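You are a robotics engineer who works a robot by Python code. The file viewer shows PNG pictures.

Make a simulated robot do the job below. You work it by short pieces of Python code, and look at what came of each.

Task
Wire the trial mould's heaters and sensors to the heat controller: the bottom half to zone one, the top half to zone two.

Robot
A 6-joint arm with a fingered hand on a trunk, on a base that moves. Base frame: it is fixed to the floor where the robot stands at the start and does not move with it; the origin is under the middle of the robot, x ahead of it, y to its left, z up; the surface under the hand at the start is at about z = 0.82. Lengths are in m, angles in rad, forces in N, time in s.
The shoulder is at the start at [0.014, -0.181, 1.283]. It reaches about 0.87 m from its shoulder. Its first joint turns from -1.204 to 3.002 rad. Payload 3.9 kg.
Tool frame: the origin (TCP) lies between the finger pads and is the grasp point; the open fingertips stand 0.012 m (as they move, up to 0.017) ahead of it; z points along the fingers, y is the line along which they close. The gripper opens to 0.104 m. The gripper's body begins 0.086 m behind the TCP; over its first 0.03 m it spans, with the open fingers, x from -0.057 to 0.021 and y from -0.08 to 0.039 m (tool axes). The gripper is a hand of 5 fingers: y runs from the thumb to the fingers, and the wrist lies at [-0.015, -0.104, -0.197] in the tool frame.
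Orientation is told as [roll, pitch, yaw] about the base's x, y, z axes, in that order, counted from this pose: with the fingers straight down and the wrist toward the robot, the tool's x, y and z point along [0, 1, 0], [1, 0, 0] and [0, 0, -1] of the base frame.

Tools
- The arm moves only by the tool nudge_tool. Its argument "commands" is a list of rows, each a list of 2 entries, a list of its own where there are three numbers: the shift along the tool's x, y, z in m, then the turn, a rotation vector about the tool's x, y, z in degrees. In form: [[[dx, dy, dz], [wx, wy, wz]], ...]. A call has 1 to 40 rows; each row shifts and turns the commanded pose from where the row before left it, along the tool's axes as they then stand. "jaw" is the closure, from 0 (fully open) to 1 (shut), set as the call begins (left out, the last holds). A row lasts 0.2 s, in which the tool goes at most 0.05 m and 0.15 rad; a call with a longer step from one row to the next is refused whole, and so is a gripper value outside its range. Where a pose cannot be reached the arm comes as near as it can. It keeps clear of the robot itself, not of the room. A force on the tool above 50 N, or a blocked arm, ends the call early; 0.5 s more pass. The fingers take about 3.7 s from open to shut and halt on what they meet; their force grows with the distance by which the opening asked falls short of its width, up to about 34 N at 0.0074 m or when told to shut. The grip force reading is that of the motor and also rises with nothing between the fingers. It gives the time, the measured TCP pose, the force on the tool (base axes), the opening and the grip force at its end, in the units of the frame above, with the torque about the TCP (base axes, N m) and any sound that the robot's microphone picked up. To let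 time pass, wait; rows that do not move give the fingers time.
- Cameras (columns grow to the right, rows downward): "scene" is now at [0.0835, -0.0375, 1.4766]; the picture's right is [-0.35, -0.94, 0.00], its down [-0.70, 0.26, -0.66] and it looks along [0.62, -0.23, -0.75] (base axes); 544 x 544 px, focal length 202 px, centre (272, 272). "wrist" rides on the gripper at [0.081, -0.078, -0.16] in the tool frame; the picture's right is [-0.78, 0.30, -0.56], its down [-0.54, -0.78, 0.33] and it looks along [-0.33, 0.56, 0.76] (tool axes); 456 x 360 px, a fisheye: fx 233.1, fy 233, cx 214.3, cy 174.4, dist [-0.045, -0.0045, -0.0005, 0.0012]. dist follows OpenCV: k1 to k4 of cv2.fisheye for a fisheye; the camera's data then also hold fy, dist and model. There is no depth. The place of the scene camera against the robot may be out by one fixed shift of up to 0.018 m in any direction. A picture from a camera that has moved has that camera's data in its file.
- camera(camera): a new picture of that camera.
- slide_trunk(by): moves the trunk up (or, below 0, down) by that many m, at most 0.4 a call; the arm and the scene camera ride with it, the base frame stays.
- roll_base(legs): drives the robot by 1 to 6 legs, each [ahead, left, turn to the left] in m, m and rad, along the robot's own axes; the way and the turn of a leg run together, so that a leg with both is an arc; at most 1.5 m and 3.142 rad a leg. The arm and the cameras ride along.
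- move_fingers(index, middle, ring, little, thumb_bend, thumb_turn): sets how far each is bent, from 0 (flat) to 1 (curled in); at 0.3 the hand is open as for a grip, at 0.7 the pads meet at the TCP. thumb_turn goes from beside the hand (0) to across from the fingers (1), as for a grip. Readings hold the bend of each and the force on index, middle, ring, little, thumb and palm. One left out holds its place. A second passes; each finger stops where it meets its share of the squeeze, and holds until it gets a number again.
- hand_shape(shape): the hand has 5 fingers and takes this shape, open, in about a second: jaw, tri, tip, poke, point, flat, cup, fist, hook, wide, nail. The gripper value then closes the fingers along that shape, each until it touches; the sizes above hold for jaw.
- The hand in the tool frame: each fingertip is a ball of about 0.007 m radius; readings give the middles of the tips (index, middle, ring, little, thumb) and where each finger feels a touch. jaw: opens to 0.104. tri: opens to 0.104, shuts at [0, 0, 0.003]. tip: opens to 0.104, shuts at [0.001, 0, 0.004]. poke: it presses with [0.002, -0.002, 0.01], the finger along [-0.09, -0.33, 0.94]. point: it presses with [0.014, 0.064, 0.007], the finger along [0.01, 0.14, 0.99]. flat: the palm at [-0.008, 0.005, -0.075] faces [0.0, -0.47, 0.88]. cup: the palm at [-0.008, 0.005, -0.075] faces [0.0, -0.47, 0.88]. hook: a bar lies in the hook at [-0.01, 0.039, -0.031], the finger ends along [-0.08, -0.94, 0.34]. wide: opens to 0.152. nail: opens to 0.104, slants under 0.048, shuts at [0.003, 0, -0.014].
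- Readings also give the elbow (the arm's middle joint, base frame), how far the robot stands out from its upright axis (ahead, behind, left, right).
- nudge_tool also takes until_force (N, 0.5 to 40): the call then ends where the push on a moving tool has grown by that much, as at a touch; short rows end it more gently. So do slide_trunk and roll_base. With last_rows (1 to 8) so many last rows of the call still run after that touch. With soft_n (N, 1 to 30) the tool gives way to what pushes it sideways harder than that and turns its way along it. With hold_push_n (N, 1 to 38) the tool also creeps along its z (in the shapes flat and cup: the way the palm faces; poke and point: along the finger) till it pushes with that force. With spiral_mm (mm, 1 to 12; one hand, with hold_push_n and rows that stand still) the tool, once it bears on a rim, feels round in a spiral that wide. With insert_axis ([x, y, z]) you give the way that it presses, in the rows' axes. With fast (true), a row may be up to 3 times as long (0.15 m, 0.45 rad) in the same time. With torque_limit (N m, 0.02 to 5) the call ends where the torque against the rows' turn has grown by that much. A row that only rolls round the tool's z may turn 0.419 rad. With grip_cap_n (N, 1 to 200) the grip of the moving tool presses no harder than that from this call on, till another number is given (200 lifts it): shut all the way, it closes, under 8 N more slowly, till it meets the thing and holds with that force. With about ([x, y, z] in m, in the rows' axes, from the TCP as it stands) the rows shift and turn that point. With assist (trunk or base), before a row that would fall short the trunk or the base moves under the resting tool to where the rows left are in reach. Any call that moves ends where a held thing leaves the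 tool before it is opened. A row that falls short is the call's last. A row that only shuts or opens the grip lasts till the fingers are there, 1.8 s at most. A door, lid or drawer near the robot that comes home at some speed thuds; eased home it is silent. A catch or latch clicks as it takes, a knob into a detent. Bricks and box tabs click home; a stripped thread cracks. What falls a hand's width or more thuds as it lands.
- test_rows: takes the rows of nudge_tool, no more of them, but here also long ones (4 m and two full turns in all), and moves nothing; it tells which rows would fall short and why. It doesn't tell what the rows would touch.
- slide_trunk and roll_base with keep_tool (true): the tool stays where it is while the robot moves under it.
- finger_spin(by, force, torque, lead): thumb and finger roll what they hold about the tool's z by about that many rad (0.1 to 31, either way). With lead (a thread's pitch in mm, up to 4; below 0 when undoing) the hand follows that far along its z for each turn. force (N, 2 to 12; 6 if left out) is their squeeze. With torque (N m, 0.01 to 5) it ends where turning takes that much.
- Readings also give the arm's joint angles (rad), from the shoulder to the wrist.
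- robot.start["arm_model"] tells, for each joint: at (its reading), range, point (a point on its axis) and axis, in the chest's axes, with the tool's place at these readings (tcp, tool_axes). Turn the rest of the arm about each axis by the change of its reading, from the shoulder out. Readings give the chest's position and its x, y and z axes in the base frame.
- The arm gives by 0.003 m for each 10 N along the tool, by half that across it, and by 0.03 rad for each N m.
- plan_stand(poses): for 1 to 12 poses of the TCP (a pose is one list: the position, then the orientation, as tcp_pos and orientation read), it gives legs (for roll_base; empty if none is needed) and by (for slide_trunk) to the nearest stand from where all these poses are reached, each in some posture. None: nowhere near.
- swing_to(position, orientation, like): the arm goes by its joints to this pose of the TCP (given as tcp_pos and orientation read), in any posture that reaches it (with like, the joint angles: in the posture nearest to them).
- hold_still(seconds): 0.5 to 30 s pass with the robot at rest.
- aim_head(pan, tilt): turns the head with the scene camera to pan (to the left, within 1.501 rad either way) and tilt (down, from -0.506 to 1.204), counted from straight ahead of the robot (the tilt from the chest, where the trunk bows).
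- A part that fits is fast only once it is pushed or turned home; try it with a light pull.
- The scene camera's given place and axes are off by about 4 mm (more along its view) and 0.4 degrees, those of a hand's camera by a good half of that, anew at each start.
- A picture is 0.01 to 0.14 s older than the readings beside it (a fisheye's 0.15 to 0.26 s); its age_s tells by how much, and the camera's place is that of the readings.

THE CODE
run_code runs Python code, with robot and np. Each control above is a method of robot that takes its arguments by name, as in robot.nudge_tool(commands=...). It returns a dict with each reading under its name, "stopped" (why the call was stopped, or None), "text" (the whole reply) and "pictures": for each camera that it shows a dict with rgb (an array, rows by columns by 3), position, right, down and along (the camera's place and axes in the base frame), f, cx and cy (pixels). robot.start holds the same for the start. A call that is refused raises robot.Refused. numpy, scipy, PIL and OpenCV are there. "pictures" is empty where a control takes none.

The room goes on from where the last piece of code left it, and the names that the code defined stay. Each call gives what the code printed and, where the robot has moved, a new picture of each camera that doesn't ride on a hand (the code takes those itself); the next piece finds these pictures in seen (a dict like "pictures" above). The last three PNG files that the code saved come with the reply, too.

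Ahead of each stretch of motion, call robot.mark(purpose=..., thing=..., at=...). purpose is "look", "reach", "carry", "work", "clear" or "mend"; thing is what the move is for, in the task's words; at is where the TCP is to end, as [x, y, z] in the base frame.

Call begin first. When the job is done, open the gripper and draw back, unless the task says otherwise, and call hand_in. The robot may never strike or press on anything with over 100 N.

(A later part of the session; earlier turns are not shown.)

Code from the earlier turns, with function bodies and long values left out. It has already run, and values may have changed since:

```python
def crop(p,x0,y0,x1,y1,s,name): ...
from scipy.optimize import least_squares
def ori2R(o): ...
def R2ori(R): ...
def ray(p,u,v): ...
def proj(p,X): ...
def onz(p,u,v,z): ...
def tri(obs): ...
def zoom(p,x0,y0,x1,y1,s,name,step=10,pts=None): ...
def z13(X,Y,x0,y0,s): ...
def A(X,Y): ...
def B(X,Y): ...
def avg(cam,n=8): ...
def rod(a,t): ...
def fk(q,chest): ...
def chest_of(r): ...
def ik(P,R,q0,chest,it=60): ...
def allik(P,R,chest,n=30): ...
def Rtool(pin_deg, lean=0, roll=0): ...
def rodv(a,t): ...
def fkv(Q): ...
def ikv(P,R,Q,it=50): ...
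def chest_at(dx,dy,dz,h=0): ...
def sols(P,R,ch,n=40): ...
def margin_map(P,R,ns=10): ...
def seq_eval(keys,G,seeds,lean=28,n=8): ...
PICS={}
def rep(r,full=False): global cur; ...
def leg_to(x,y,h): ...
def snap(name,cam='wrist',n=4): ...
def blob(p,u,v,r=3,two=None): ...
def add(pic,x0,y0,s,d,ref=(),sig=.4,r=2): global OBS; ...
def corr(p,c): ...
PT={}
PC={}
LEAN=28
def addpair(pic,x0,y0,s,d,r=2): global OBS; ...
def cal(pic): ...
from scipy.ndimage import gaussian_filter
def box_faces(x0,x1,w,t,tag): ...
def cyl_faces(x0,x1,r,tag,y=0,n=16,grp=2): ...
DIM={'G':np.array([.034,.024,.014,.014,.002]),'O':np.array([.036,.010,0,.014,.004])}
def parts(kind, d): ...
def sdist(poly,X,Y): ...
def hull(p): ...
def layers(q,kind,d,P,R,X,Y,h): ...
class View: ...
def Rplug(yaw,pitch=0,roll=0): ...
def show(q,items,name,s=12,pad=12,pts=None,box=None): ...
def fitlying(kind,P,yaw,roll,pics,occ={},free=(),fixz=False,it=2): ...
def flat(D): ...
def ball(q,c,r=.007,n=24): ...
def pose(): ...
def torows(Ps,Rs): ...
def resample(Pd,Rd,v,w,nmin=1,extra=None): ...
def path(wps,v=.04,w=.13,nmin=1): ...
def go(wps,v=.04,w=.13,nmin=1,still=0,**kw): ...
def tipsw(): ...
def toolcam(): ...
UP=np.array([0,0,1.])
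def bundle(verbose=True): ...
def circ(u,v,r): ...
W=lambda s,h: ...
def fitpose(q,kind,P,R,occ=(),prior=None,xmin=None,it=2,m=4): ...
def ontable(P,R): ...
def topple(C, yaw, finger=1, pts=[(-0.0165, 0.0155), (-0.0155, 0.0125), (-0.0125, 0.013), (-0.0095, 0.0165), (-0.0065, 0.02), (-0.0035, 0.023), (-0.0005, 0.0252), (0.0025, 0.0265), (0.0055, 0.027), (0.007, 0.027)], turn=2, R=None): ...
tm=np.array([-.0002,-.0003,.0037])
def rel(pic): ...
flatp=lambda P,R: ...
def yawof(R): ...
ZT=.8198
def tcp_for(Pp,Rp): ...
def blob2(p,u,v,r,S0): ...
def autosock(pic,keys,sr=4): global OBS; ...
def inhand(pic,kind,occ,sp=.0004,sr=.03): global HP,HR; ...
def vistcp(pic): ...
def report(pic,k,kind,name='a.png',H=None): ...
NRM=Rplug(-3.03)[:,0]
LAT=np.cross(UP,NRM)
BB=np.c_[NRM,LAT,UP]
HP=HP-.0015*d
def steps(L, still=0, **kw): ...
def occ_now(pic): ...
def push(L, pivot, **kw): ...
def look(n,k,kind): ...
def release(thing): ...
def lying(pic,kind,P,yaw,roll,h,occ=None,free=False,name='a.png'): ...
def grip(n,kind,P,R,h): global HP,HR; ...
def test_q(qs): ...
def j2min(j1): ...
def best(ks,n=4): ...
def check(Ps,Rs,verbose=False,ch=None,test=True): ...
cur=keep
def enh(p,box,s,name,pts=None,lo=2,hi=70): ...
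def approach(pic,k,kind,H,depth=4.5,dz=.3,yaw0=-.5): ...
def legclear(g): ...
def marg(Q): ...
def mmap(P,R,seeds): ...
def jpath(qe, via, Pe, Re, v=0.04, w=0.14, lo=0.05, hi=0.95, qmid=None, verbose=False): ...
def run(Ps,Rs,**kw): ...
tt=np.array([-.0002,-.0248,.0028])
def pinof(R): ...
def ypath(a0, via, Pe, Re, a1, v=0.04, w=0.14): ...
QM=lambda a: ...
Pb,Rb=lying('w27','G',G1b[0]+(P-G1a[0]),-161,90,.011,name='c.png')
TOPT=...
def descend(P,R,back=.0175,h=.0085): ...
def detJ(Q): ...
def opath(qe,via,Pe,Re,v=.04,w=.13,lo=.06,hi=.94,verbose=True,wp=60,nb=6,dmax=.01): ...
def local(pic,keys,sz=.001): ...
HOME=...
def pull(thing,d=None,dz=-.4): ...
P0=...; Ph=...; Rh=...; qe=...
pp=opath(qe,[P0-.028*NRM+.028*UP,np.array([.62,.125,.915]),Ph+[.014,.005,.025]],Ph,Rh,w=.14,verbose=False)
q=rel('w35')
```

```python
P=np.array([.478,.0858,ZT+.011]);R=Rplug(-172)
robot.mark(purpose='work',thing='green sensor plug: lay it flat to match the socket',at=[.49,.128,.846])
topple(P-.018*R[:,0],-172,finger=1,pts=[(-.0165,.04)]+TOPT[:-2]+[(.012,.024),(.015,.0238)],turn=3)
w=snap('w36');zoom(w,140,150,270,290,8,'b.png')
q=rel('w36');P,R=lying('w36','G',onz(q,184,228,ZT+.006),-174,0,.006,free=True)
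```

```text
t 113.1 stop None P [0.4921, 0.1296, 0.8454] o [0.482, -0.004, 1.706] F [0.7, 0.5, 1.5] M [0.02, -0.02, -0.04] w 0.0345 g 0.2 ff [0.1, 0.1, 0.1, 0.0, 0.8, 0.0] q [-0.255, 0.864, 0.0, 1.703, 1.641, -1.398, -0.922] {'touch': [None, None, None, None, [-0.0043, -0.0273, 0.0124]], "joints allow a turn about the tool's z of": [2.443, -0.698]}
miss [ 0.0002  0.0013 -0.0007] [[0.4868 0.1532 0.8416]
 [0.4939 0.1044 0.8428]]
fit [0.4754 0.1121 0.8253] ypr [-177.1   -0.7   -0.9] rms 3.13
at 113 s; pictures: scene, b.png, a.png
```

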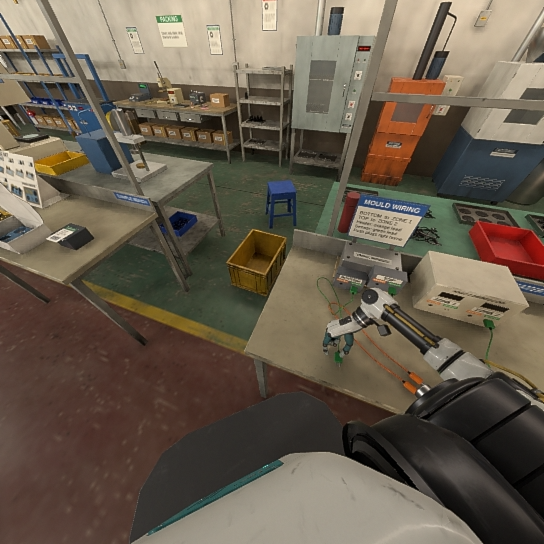

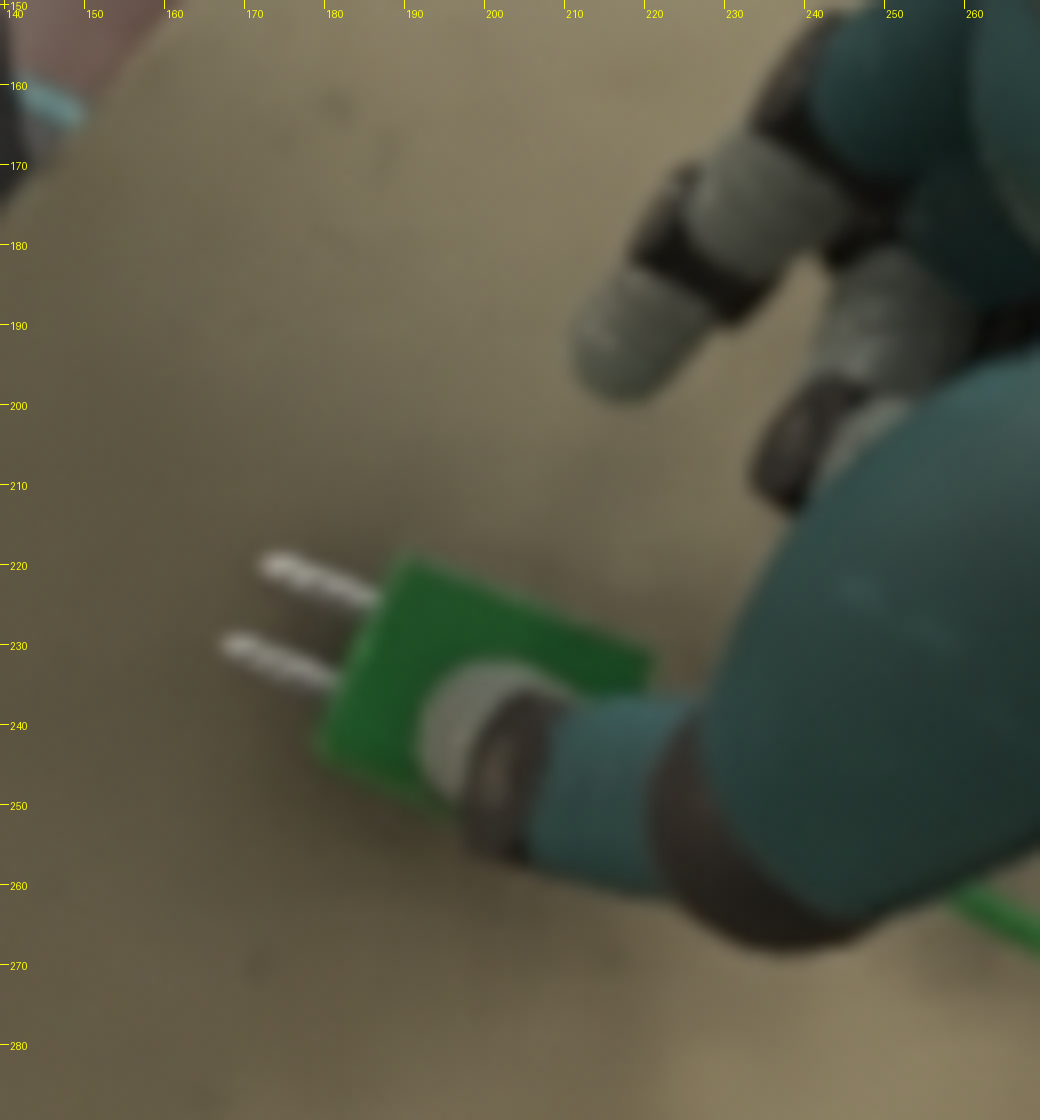

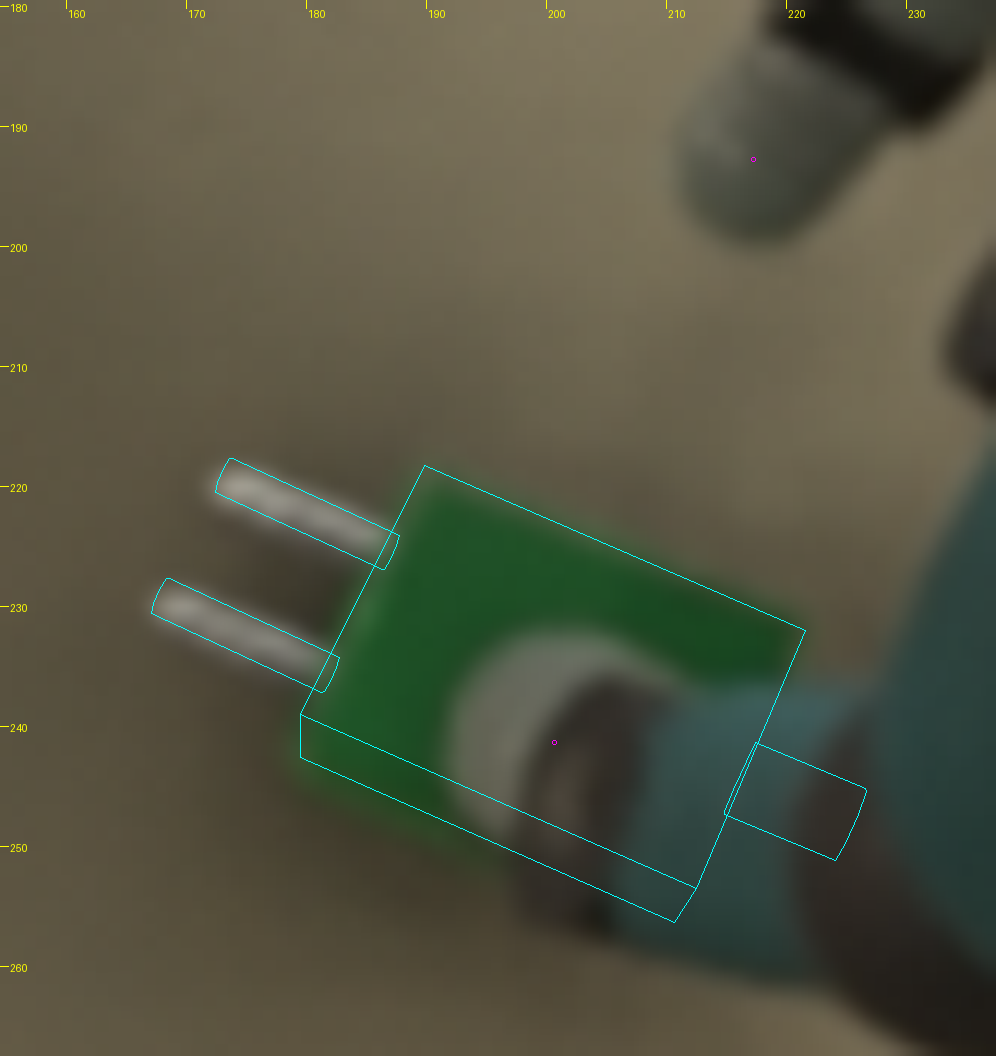

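```python
Rg=Rtool(yawof(R),LEAN);Cg=P-.018*R[:,0];Cg[2]=ZT+.021;P0,Ra=pose();Pn=Cg-Rg@tm
robot.mark(purpose='reach',thing='second green sensor lead, second plug',at=(Pn-.011*UP).tolist())
go([(P0*.9+Pn*.1+.003*UP,Ra),(Pn,Rg)],nmin=4)
w=snap('w37');P,R=lying('w37','G',P,yawof(R),0,.006);tp=(tipsw()-P)@R;print('tips in plug',tp)
if np.abs(tp[:,1]).min()>.0215:
    descend(P,R)
    if cur.get('touch'):
        ok=grip('w38','G',P,R,.006);print(ok,HP)
        P0,Ra=pose();Pt,Rt=tcp_for(PT['1S']-.04*NRM,Rplug(-5))
        qe,e=ik(Pt,Rt,[-.2,.9,0,1.1,.2,-1.,2.4],chest_of(cur))
        pp=opath(qe,[P0+[.004,0,.035],np.array([.61,.03,.93]),Pt+[-.03,.02,.03]],Pt,Rt);check(*pp)
```

```text
t 114.3 stop None P [0.4963, 0.1122, 0.8448] o [0.494, 0.002, 1.624] F [0.0, -0.4, 0.2] M [0.02, 0.0, 0.01] w 0.0345 g 0.0 ff [0.1, 0.0, 0.1, 0.0, 0.1, 0.0] q [-0.321, 0.941, 0.0, 1.691, 1.728, -1.293, -0.916] {"joints allow a turn about the tool's z of": [2.269, -0.698]}
   miss mm [ 1.4 -1.2  0.6] deg [-0.13  0.3   0.14]
fit [0.4753 0.1107 0.8258] ypr [-177.5   -0.1   -0.1] rms 2.64
tips in plug [[-0.0187 -0.0247  0.0151]
 [-0.0195  0.0246  0.0167]]
t 116.2 stop stopped in row 6: the force on the tool changed by as much as was asked; the commanded pose now lies on the row's line, as far along as the tool got P [0.4935, 0.1127, 0.8331] o [0.493, 0.002, 1.618] F [0.0, -0.9, 1.4] M [-0.06, -0.01, 0.02] w 0.0346 g 0.1 ff [0.0, 0.0, 0.0, 0.0, 1.4, 0.0] q [-0.309, 0.899, 0.0, 1.662, 1.695, -1.304, -0.932] {'touch': [None, None, None, None, [-0.0054, -0.027, 0.0116]], "joints allow a turn about the tool's z of": [2.443, -0.698], 'stopped in row 6': "the force on the tool changed by as much as was asked; the commanded pose now lies on the row's line, as far along as the tool got"}
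   miss mm [-0.8  0.9  1.4] deg [-0.13  0.24  0.16]
[[0.4903 0.1367 0.8292]
 [0.493  0.0874 0.8306]]
t 117.7 stop None P [0.4934, 0.1128, 0.8328] o [0.493, 0.0, 1.618] F [1.1, 0.3, 0.2] M [-0.01, 0.02, 0.01] w 0.0211 g 15.8 ff [14.1, 0.1, 0.0, 0.0, 14.2, 0.0] q [-0.309, 0.899, 0.0, 1.662, 1.695, -1.304, -0.934] {'mean force': [0.14, -0.14, 0.63], 'touch': [[0.0001, 0.0118, 0.0037], None, None, None, [-0.0001, -0.013, 0.0035]], "joints allow a turn about the tool's z of": [2.443, -0.698]}
fit [0.4756 0.1096 0.8259] ypr [-171.     0.3    0.1] rms 6.33
tips in plug [[-0.017441375792257803, -0.01642090250566143, 0.0033954355323683864], [-0.014472570381329958, 0.016955403458464788, 0.004237097353457729]]
True [ 0.0125 -0.0023  0.0146]
det ends [-0.0211 -0.0144] min 0.0099 margin 0.29 dev 0.0041
0 [0.493 0.113 0.833] pin -177 0 roll 0 zmin 0.822 xmax 0.604
1 [0.494 0.113 0.843] pin -179 0 roll 2 zmin 0.832 xmax 0.603
2 [0.495 0.113 0.855] pin 178 1 roll 7 zmin 0.842 xmax 0.602
3 [0.497 0.112 0.866] pin 173 2 roll 13 zmin 0.85 xmax 0.603
6 [0.523 0.101 0.894] pin 158 0 roll 29 zmin 0.873 xmax 0.632
9 [0.562 0.076 0.915] pin 142 -8 roll 40 zmin 0.89 xmax 0.673
12 [0.598 0.045 0.928] pin 125 -19 roll 43 zmin 0.902 xmax 0.7
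15 [0.622 0.007 0.931] pin 107 -32 roll 38 zmin 0.906 xmax 0.706
18 [ 0.638 -0.041  0.926] pin 85 -44 roll 27 zmin 0.905 xmax 0.722
21 [ 0.653 -0.103  0.919] pin 54 -50 roll 14 zmin 0.903 xmax 0.734
24 [ 0.669 -0.17   0.915] pin 22 -46 roll 1 zmin 0.903 xmax 0.758
27 [ 0.684 -0.221  0.907] pin 2 -31 roll -7 zmin 0.892 xmax 0.762
30 [ 0.701 -0.246  0.892] pin -8 -12 roll -7 zmin 0.877 xmax 0.746
31 [ 0.71  -0.253  0.887] pin -11 -5 roll -4 zmin 0.873 xmax 0.739
32 [ 0.718 -0.256  0.877] pin -11 -1 roll -2 zmin 0.866 xmax 0.734
33 [ 0.722 -0.257  0.871] pin -11 0 roll 0 zmin 0.86 xmax 0.733
rows 33 margins [0.69, 0.74, 0.74, 0.69, 0.65, 0.63, 0.63, 0.61, 0.58, 0.55, 0.53, 0.5, 0.48, 0.46, 0.43, 0.41, 0.39, 0.36, 0.35, 0.34, 0.34, 0.35, 0.36, 0.39, 0.42, 0.45, 0.49, 0.54, 0.58, 0.59, 0.47, 0.36, 0.31, 0.29] err 0.0001 maxdq 0.18 qend [-0.43  1.02  1.21  0.29 -1.11  2.71]
  test: every row is in reach
at 118 s; pictures: scene, a.png, c.png
```

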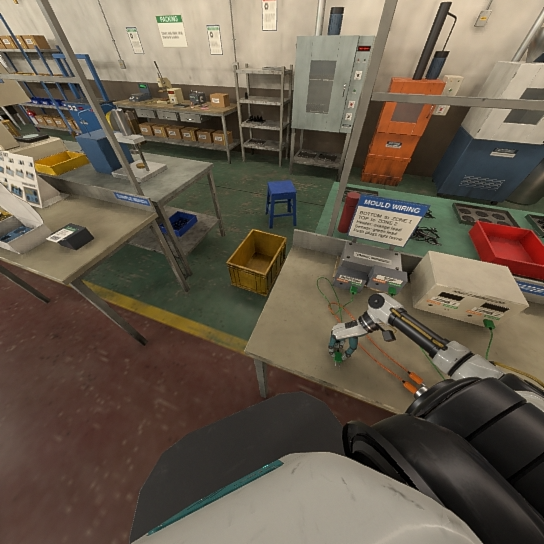

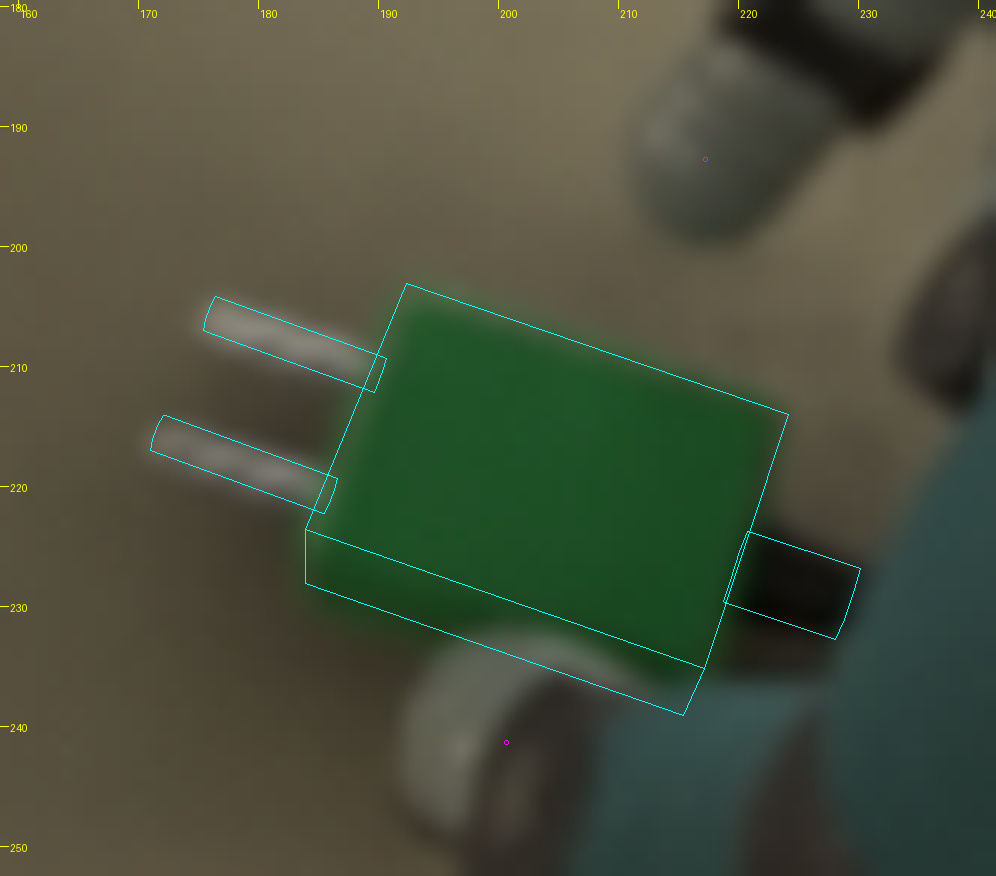

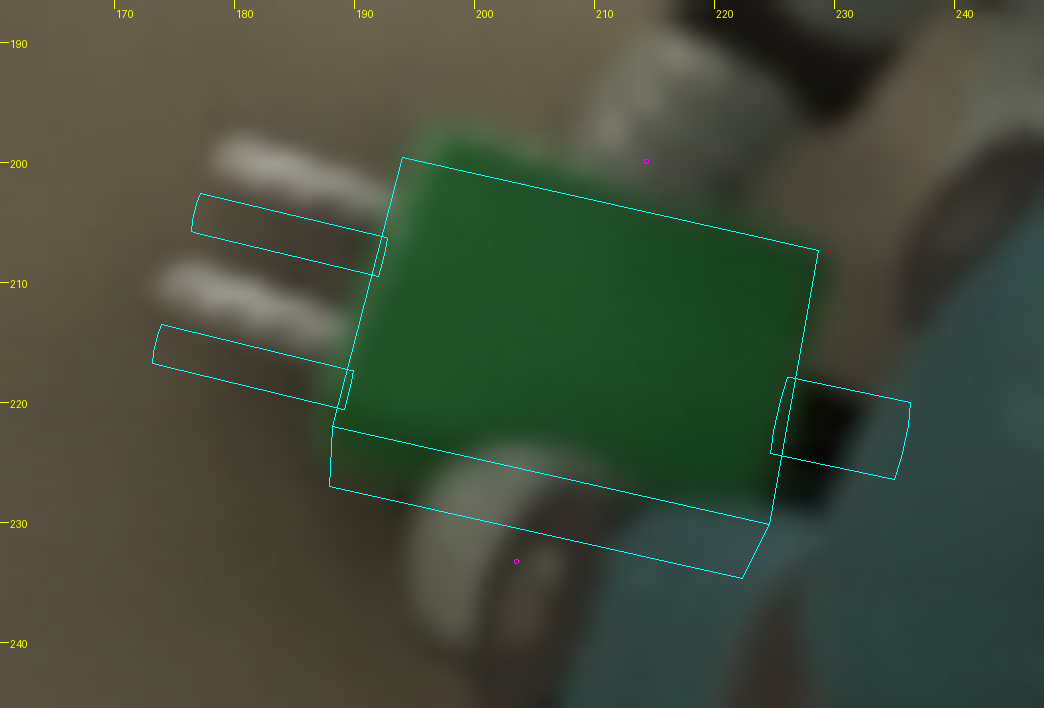

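```python
_fit=fitpose
def fitpose(q,kind,P,R,occ=(),prior=None,xmin=None,it=2,m=4):
    v=View(q,kind,P,R,occ,m=m+2)
    c=[(P+R[:,0]*dx+np.cross(UP,R[:,0])*dy,rod(UP,np.radians(da))@R) for dx in (-.0015,0,.0015) for dy in (-.003,-.0015,0,.0015,.003) for da in (-4,0,4)]
    P,R=c[np.argmin([(v.res(kind,DIM[kind],*x)**2).sum() for x in c])];return _fit(q,kind,P,R,occ,prior,xmin,2,m)
P,R=lying('w38','G',P0+Ra@[.0135,0,.015],-177,0,.006,name='c.png');HP,HR=Ra.T@(P-P0),Ra.T@R;print(HP)
SPH=[([.081,-.078,-.16],.025),([-.015,-.104,-.197],.065),([.01,.03,-.07],.015),([0,.024,.004],.008),([0,-.024,.004],.008),([-.045,.03,-.04],.013),([-.045,.03,-.09],.015),([.005,.035,-.03],.01)]
def boxclear(Ps,Rs):
    out=[]
    for P,R in zip(Ps,Rs):
        d=[]
        for c,r in SPH:
            X=P+R@c
            for k,l0,l1,zt in (('1H',-.225,.042,.98),('TH',-.09,.162,.955)):
                e=BB.T@(X-PT[k]);d.append(np.linalg.norm([max(0,-e[0]),max(0,l0-e[1],e[1]-l1),max(0,X[2]-zt)])-r)
        out.append(int(min(d)*1000))
    print('box clearance mm',out);return min(out)
Pt,Rt=tcp_for(PT['1S']-.04*NRM,Rplug(-5));qe,e=ik(Pt,Rt,[-.2,.9,0,1.1,.2,-1.,2.4],chest_of(cur))
pp=opath(qe,[P0+[.004,0,.035],np.array([.61,.04,.93]),Pt+[-.03,.02,.03]],Pt,Rt,dmax=.007)
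if check(*pp) and boxclear(*pp)>25:
    robot.mark(purpose='carry',thing='green sensor plug to the zone one sensor socket',at=(Pt+.04*NRM).tolist())
    run(*pp);print(cur['fingertips'])
    w=snap('w39',n=6);zoom(w,0,0,456,360,2.5,'b.png',20);s=snap('s9','scene');zoom(s,280,250,520,420,5,'a.png',20)
```

```text
fit [0.475  0.1135 0.8258] ypr [-178.6   -0.    -0.2] rms 3.59
[0.0128 0.0015 0.0149]
det ends [-0.0211 -0.0119] min 0.0069 margin 0.28 dev 0.004
0 [0.493 0.113 0.833] pin -177 0 roll 0 zmin 0.822 xmax 0.604
1 [0.494 0.113 0.843] pin -179 0 roll 2 zmin 0.832 xmax 0.602
2 [0.495 0.113 0.855] pin 178 0 roll 7 zmin 0.842 xmax 0.601
3 [0.497 0.112 0.866] pin 173 1 roll 12 zmin 0.851 xmax 0.602
6 [0.526 0.101 0.896] pin 158 -2 roll 28 zmin 0.874 xmax 0.634
9 [0.567 0.078 0.917] pin 141 -11 roll 37 zmin 0.892 xmax 0.676
12 [0.603 0.047 0.929] pin 124 -22 roll 38 zmin 0.904 xmax 0.702
15 [0.626 0.008 0.93 ] pin 104 -34 roll 32 zmin 0.907 xmax 0.706
18 [ 0.642 -0.045  0.925] pin 81 -45 roll 22 zmin 0.905 xmax 0.721
21 [ 0.657 -0.113  0.918] pin 50 -49 roll 9 zmin 0.903 xmax 0.728
24 [ 0.673 -0.183  0.913] pin 20 -41 roll -3 zmin 0.9 xmax 0.746
27 [ 0.689 -0.229  0.903] pin 4 -25 roll -9 zmin 0.887 xmax 0.746
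30 [ 0.71  -0.251  0.887] pin -4 -5 roll -5 zmin 0.873 xmax 0.728
31 [ 0.718 -0.254  0.877] pin -4 -2 roll -2 zmin 0.865 xmax 0.725
32 [ 0.722 -0.256  0.871] pin -4 0 roll 0 zmin 0.86 xmax 0.73
rows 32 margins [0.69, 0.74, 0.73, 0.67, 0.63, 0.61, 0.6, 0.6, 0.6, 0.61, 0.62, 0.62, 0.6, 0.58, 0.56, 0.53, 0.5, 0.48, 0.46, 0.45, 0.45, 0.46, 0.48, 0.51, 0.54, 0.58, 0.56, 0.54, 0.53, 0.43, 0.32, 0.29, 0.28] err 0.0001 maxdq 0.18 qend [-0.56  1.07  1.25  0.3  -0.99  2.72]
  test: every row is in reach
box clearance mm [131, 138, 148, 155, 160, 164, 165, 150, 135, 121, 109, 100, 93, 90, 89, 89, 86, 80, 76, 72, 70, 72, 62, 60, 60, 62, 64, 68, 68, 69, 60, 52, 48]
t 125.6 stop None P [0.7207, -0.2575, 0.8722] o [0.496, -0.001, -1.634] F [-0.6, 1.5, 0.3] M [0.05, 0.0, -0.02] w 0.0201 g 15.6 ff [13.1, 0.1, 0.0, 0.0, 13.3, 0.0] q [-0.618, 1.112, 0.0, 1.295, 0.311, -0.991, 2.78] {'touch': [[-0.0002, 0.0109, 0.0041], None, None, None, [0.0014, -0.0135, 0.0025]], "joints allow a turn about the tool's z of": [1.396, -0.873]}
   miss mm [-1.5 -1.9  1.3] deg [-0.24 -0.19  0.06]
[[0.0005, 0.0159, 0.0042], [-0.0093, -0.0016, -0.0576], [-0.0262, -0.0035, -0.0666], [-0.0372, -0.0052, -0.0705], [0.0013, -0.0186, 0.0035]]
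at 126 s; pictures: scene, c.png, b.png, a.png
```

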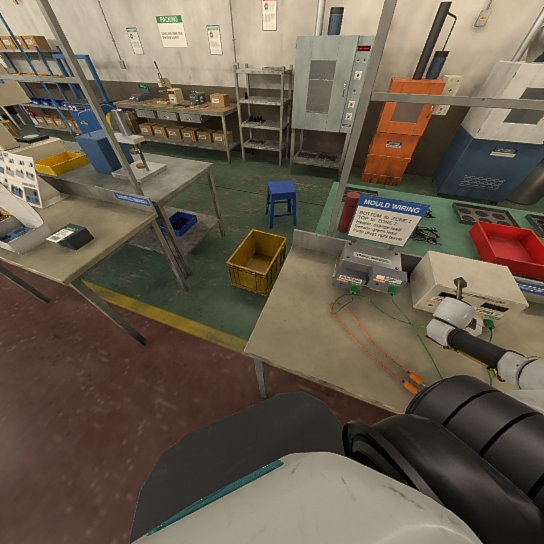

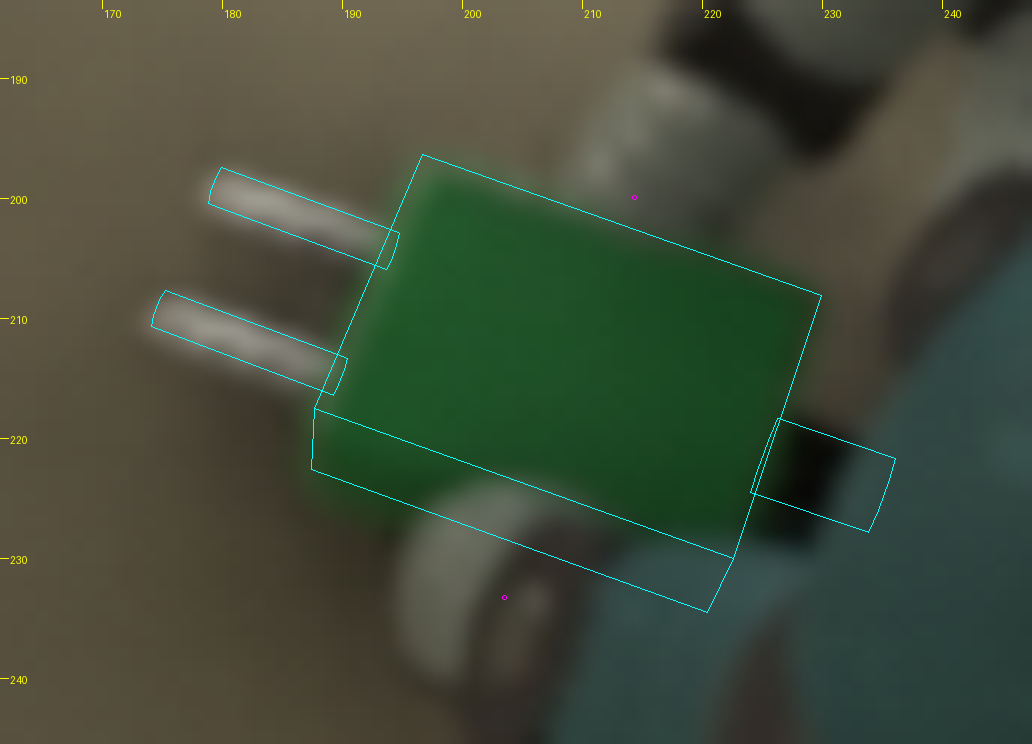

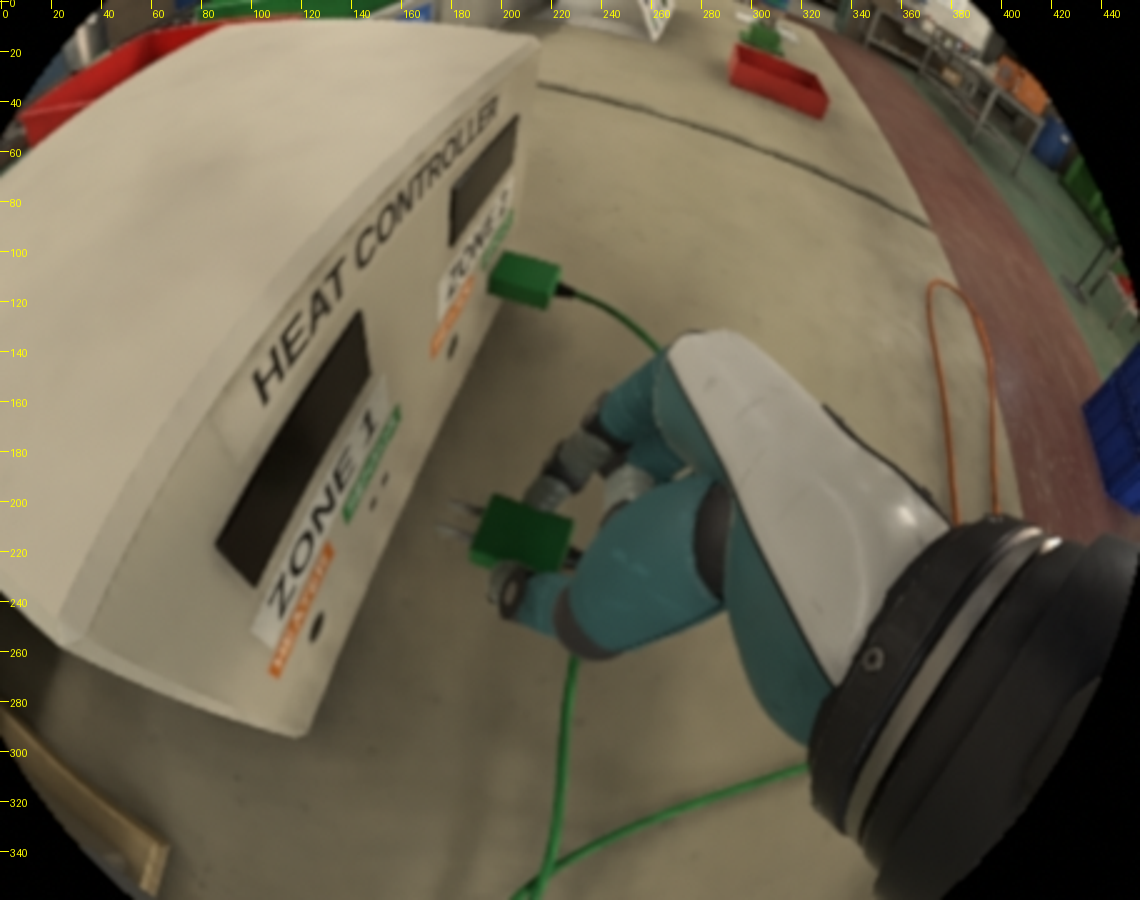

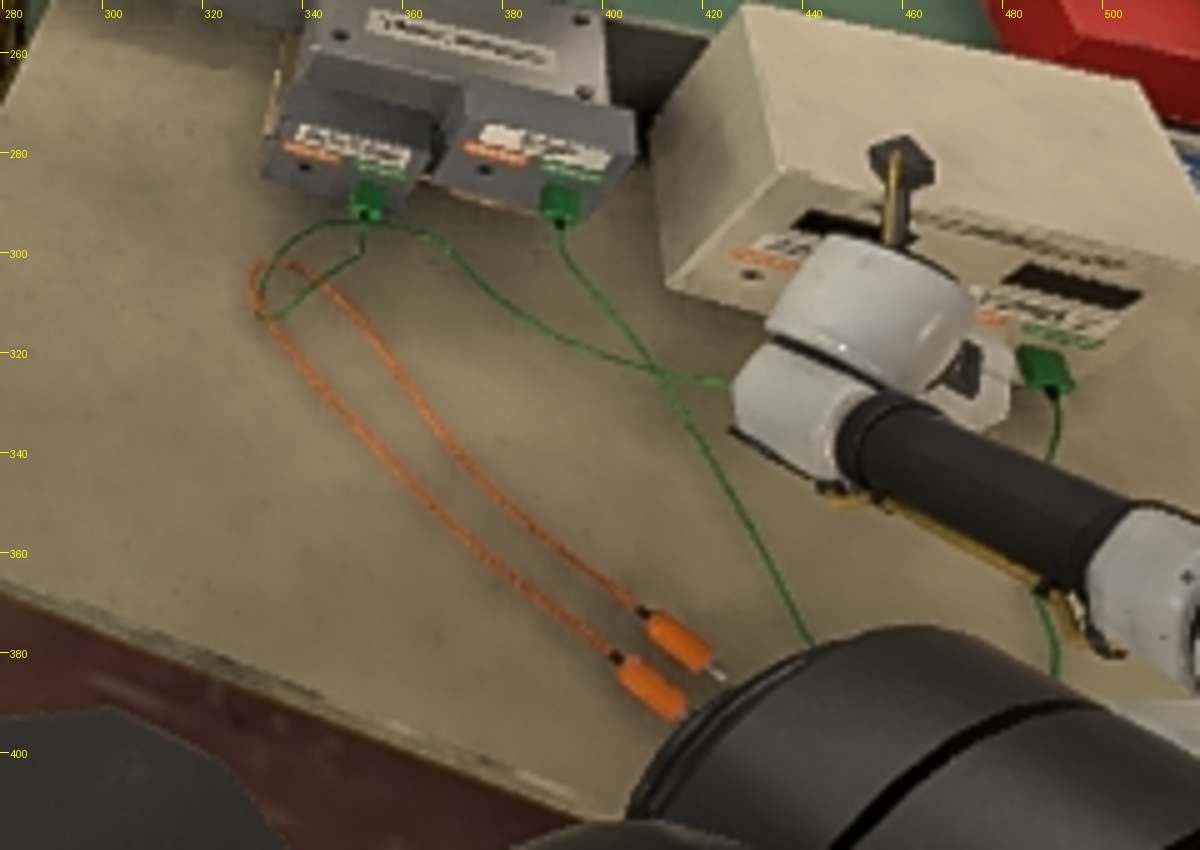

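```python
autosock('w39',['1H','2H'],5);local('w39',['1H','2H']);autosock('w39',['1S'],1);local('w39',['1H','2H','1S'])
H=inhand('w39','G',occ_now('w39'));report('w39','1S','G','a.png',H)
P0,Ra=pose();check(*path([(P0+.05*NRM,rod(UP,-.14)@Ra)],v=.01))
```

```text
1H [ 1.9 -3.1]; 2H [ 1.5 -2.1]; 
local shift mm [ 0.5  3.3 -0.2] res [-0.01 -0.05  0.01  0.08 -0.09]
1S [-0.4  1. ]; 
local shift mm [ 0.5  2.9 -0. ] res [-0.14  0.34 -0.14  0.42  0.25 -0.69 -0.  ]
fit [ 0.7392 -0.2597  0.8651] ypr [-3.9  0.  -0.4] rms 2.62
 slip mm [ 0.2  0.5 -0.2] deg [-0.1  0.2  1.1]
vis-read [1.  3.6 1.9] tip-socket (in,left,up) mm [-26.2   1.9   3.2] face [-40.4   2.1   3.2] ypr [-0.8 -0.1 -0.6]
rows 7 margins [0.25, 0.28, 0.33, 0.39, 0.45, 0.5, 0.53, 0.54] err 0.0 maxdq 0.1 qend [-0.07  0.91  0.89  0.17 -1.07  2.46]
  test: every row is in reach
at 126 s; pictures: scene, a.png
```

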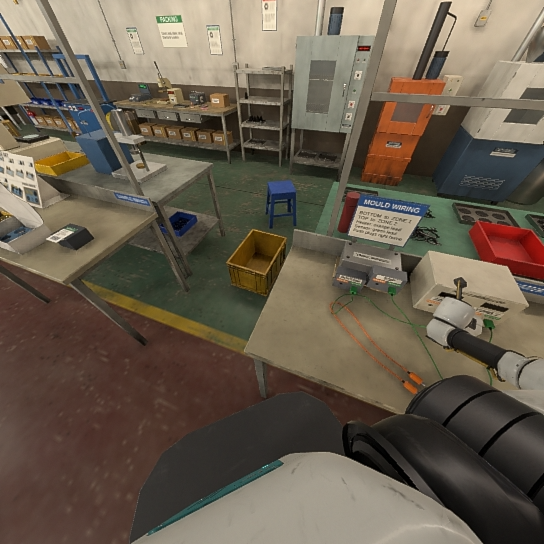

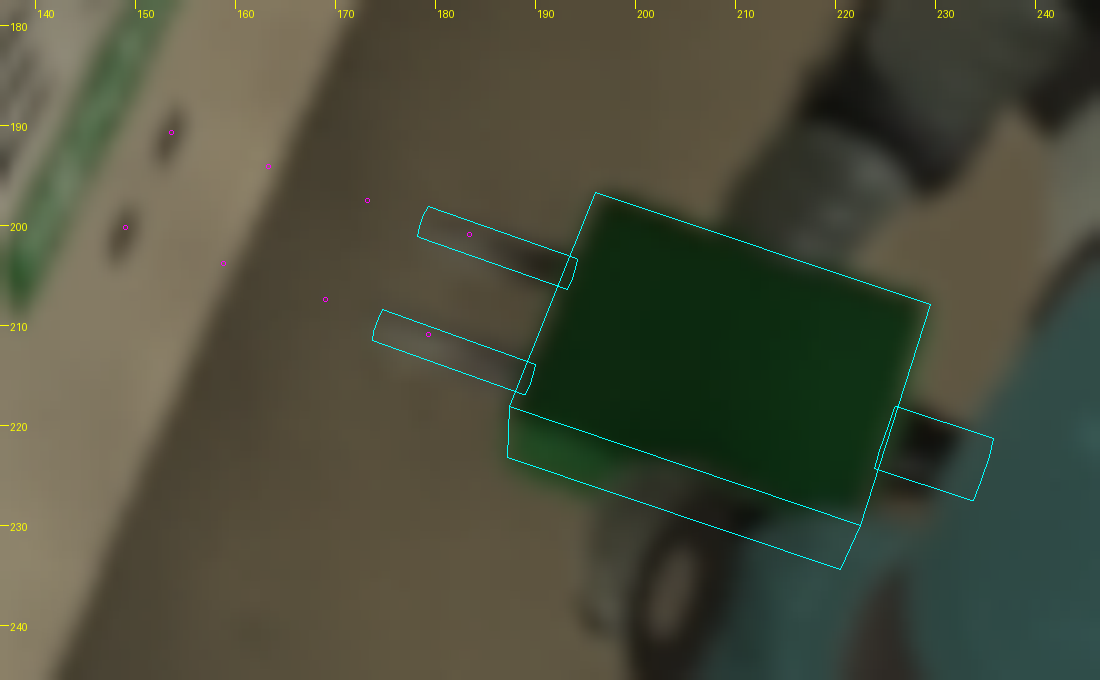

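```python
from scipy.ndimage import map_coordinates
def register(pic,k,ref='w10',kr='2S',lr=(-.03,.085),zr=(-.01,.09),ex=None):
    qr=cal(ref);p=PICS[pic];Rc=np.c_[p['right'],p['down'],p['along']]
    L,Zz=np.meshgrid(np.arange(*lr,.0008),np.arange(*zr,.0012));L=L.ravel();Zz=Zz.ravel();keep=~((Zz>.028)&(Zz<.052)&(L<.012))
    if ex: keep&=~ex(L,Zz)
    off=np.outer(L[keep],LAT)+np.outer(Zz[keep],UP)
    def hp(im,s): g=np.log(im.astype(float).mean(2)+15);return gaussian_filter(g,s)-gaussian_filter(g,4)
    x=np.zeros(6);x[3:]=BB.T@Rc@PC.get(pic,np.zeros(6))[3:]
    for s in (1.5,.6):
        Tt=map_coordinates(hp(qr['rgb'],s),proj(qr,PT[kr]+off).T[::-1],order=1);I=hp(p['rgb'],s)
        def f(x):
            PC[pic]=np.r_[x[:3],Rc.T@BB@x[3:]];v=map_coordinates(I,proj(cal(pic),PT[k]+off).T[::-1],order=1);return np.r_[(v/v.std()-Tt/Tt.std())*.8,x[:3]/.003]
        x=least_squares(lambda y:f((y-10)/1000),x*1000+10,diff_step=.003,loss='soft_l1').x;x=(x-10)/1000
    r=f(x);print('register rot',(x[:3]*1000).round(1),'shift',(x[3:]*1000).round(1),'rms',r[:-3].std().round(2))
register('w39','1S');report('w39','1S','G','a.png',H)
```

```text
register rot [-0.5 -1.2  0.9] shift [ 0.8  1.1 -1.4] rms 0.12
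vis-read [1.4 1.9 0.4] tip-socket (in,left,up) mm [-25.6   0.3   1.7] face [-39.8   0.5   1.7] ypr [-0.9 -0.1 -0.5]
at 126 s; pictures: a.png
```

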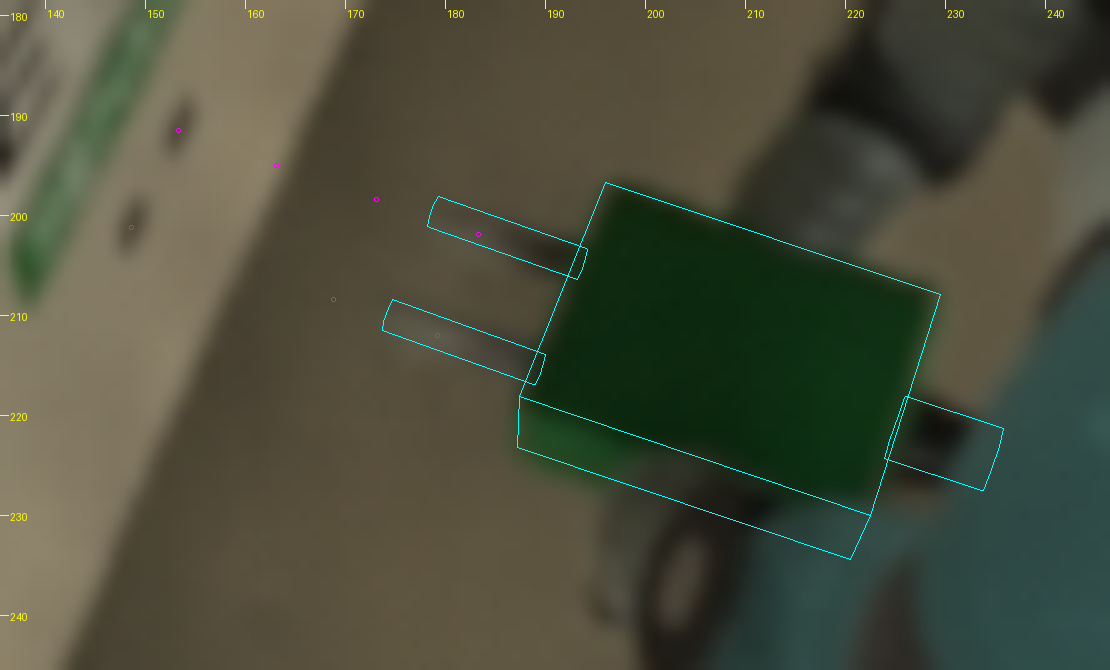

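```python
robot.mark(purpose='work',thing='push the green sensor plug into the zone one sensor socket',at=(pose()[0]+.04*NRM).tolist())
approach('w39','1S','G',H,dz=.5,yaw0=-.9)
H=look('w40','1S','G')
```

```text
t 127.8 stop None P [0.7513, -0.2591, 0.8735] o [0.498, -0.001, -1.636] F [-1.5, -0.7, 0.1] M [0.0, 0.01, -0.03] w 0.0201 g 14.9 ff [13.5, 0.0, 0.0, 0.0, 13.3, 0.0] q [-0.386, 1.021, 0.0, 1.134, 0.265, -0.993, 2.58] {'touch': [[-0.0002, 0.012, 0.0046], None, None, None, [-0.0003, -0.0133, 0.0033]], "joints allow a turn about the tool's z of": [0.873, -0.873]}
   planned [30.2 -0.3 -1.2] moved [30.6  0.   1.3]
fit [ 0.7696 -0.2606  0.8665] ypr [-1.6 -0.2 -0.3] rms 3.74
 slip mm [ 0.   1.2 -0.1] deg [-0.   0.1  3.4]
vis-read [-1.   0.  -1.3] tip-socket (in,left,up) mm [ 2.6 -0.4  1.4] face [-11.6  -0.7   1.4] ypr [ 1.5 -0.3 -0.3]
at 128 s; pictures: scene, b.png, a.png
```

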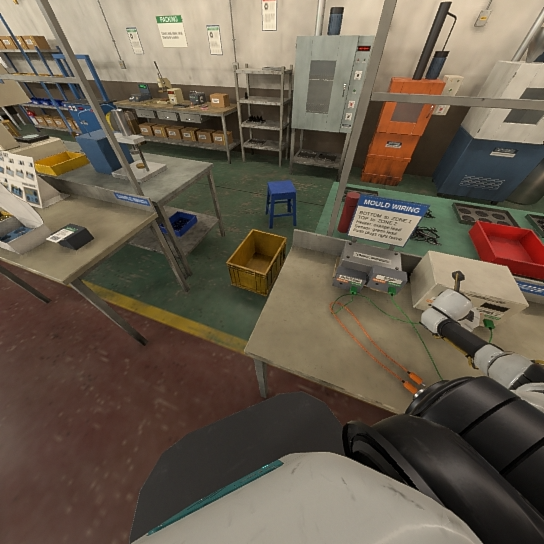

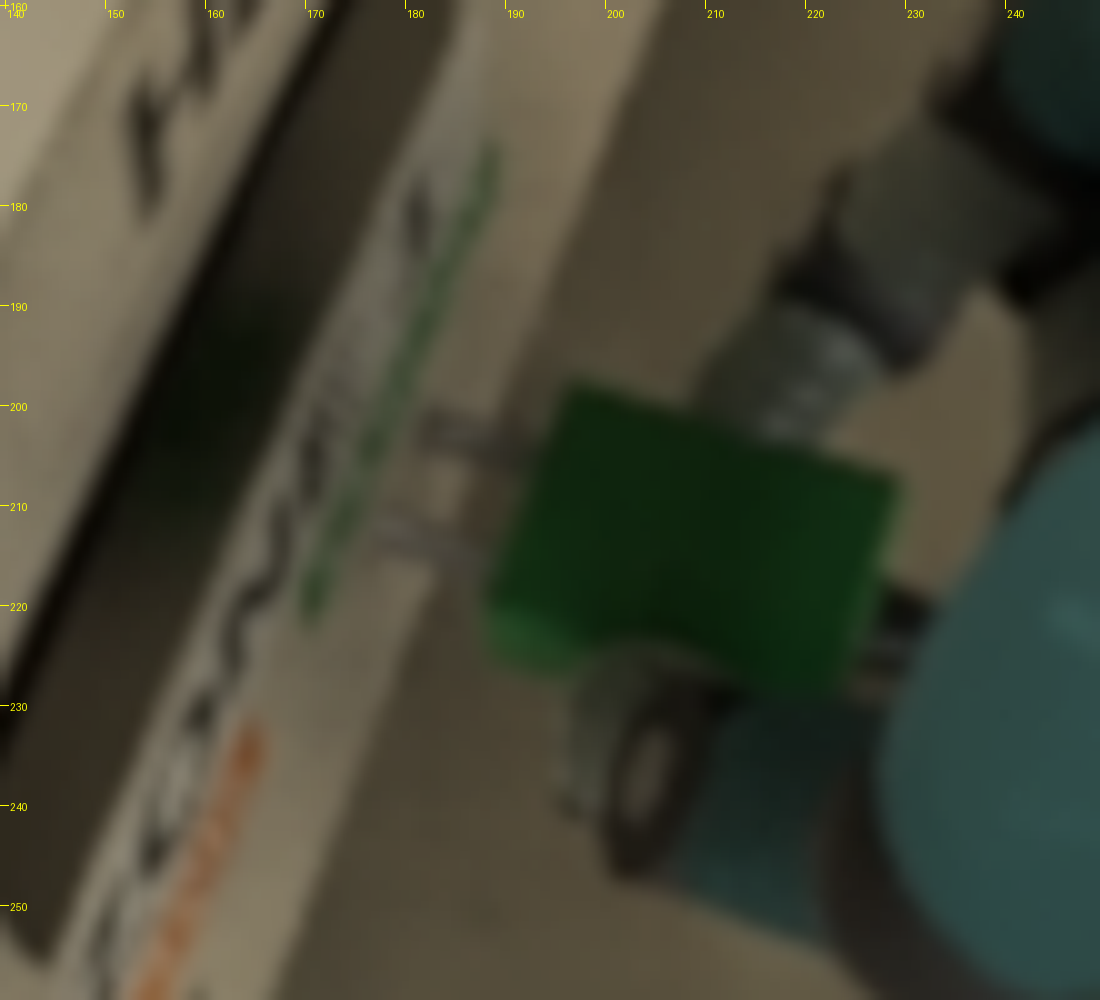

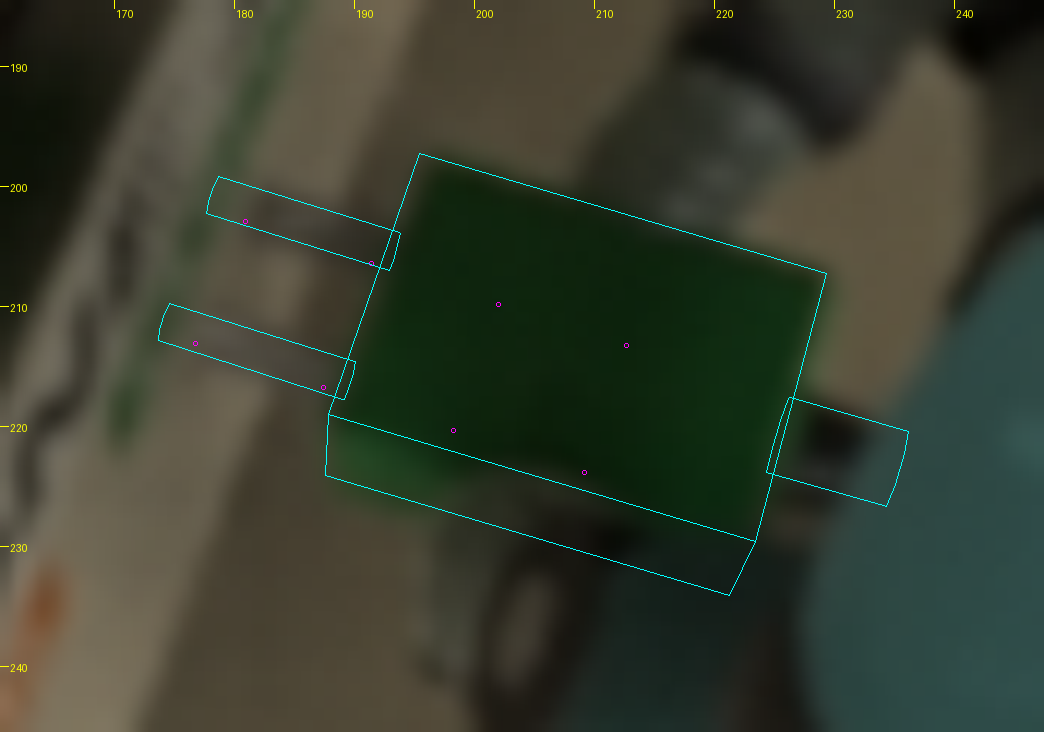

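```python
push([(2,0,0,-1),(2,0,0,-1)]+HOME[2:-1]+[(2,0,0,0)],PT['1S'],until_force=19.)
w=snap('w41');zoom(w,140,160,250,260,10,'a.png')
if cur.get('heard'):
    pull('the green plug in the zone one sensor socket',(3.8-cur['force'][0])*.65)
    w=snap('w42');zoom(w,140,160,250,260,10,'b.png');s=snap('s10','scene');zoom(s,280,250,520,420,5,'c.png',20)
```

```text
t 130.2 stop None P [0.7645, -0.257, 0.8708] o [0.486, 0.002, -1.746] F [-16.7, 3.1, -0.2] M [0.02, 0.04, -0.05] w 0.0191 g 33.6 ff [28.4, 0.0, 0.0, 0.0, 31.1, 0.1] q [-0.129, 0.932, 0.0, 0.958, 0.199, -1.072, 2.47] {'touch': [[-0.0011, 0.0146, 0.003], None, None, None, [-0.0033, -0.0093, 0.0017]], "joints allow a turn about the tool's z of": [0.524, -1.047], 'heard': 'snap'}
   moved [13.1  2.8 -2.7] tips [0.0003, 0.0192, 0.0038] [-0.0033, -0.0142, 0.0008]
t 131.7 stop None P [0.7625, -0.2571, 0.8709] o [0.499, -0.001, -1.736] F [3.2, -0.4, -2.6] M [-0.08, 0.03, 0.16] w 0.0192 g 34.5 ff [30.1, 0.0, 0.1, 0.0, 30.2, 0.1] q [-0.22, 0.958, 0.0, 1.042, 0.218, -1.082, 2.536] {'mean force': [2.27, -0.25, -2.9], 'touch': [[0.0006, 0.0139, 0.0035], None, None, None, [0.0014, -0.0106, 0.0016]], "joints allow a turn about the tool's z of": [0.698, -1.222]}
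   moved [-2.  -0.2  0.1] tips [0.0, 0.0178, 0.0025] [0.0007, -0.015, 0.0024]
at 132 s; pictures: scene, a.png, b.png, c.png
```

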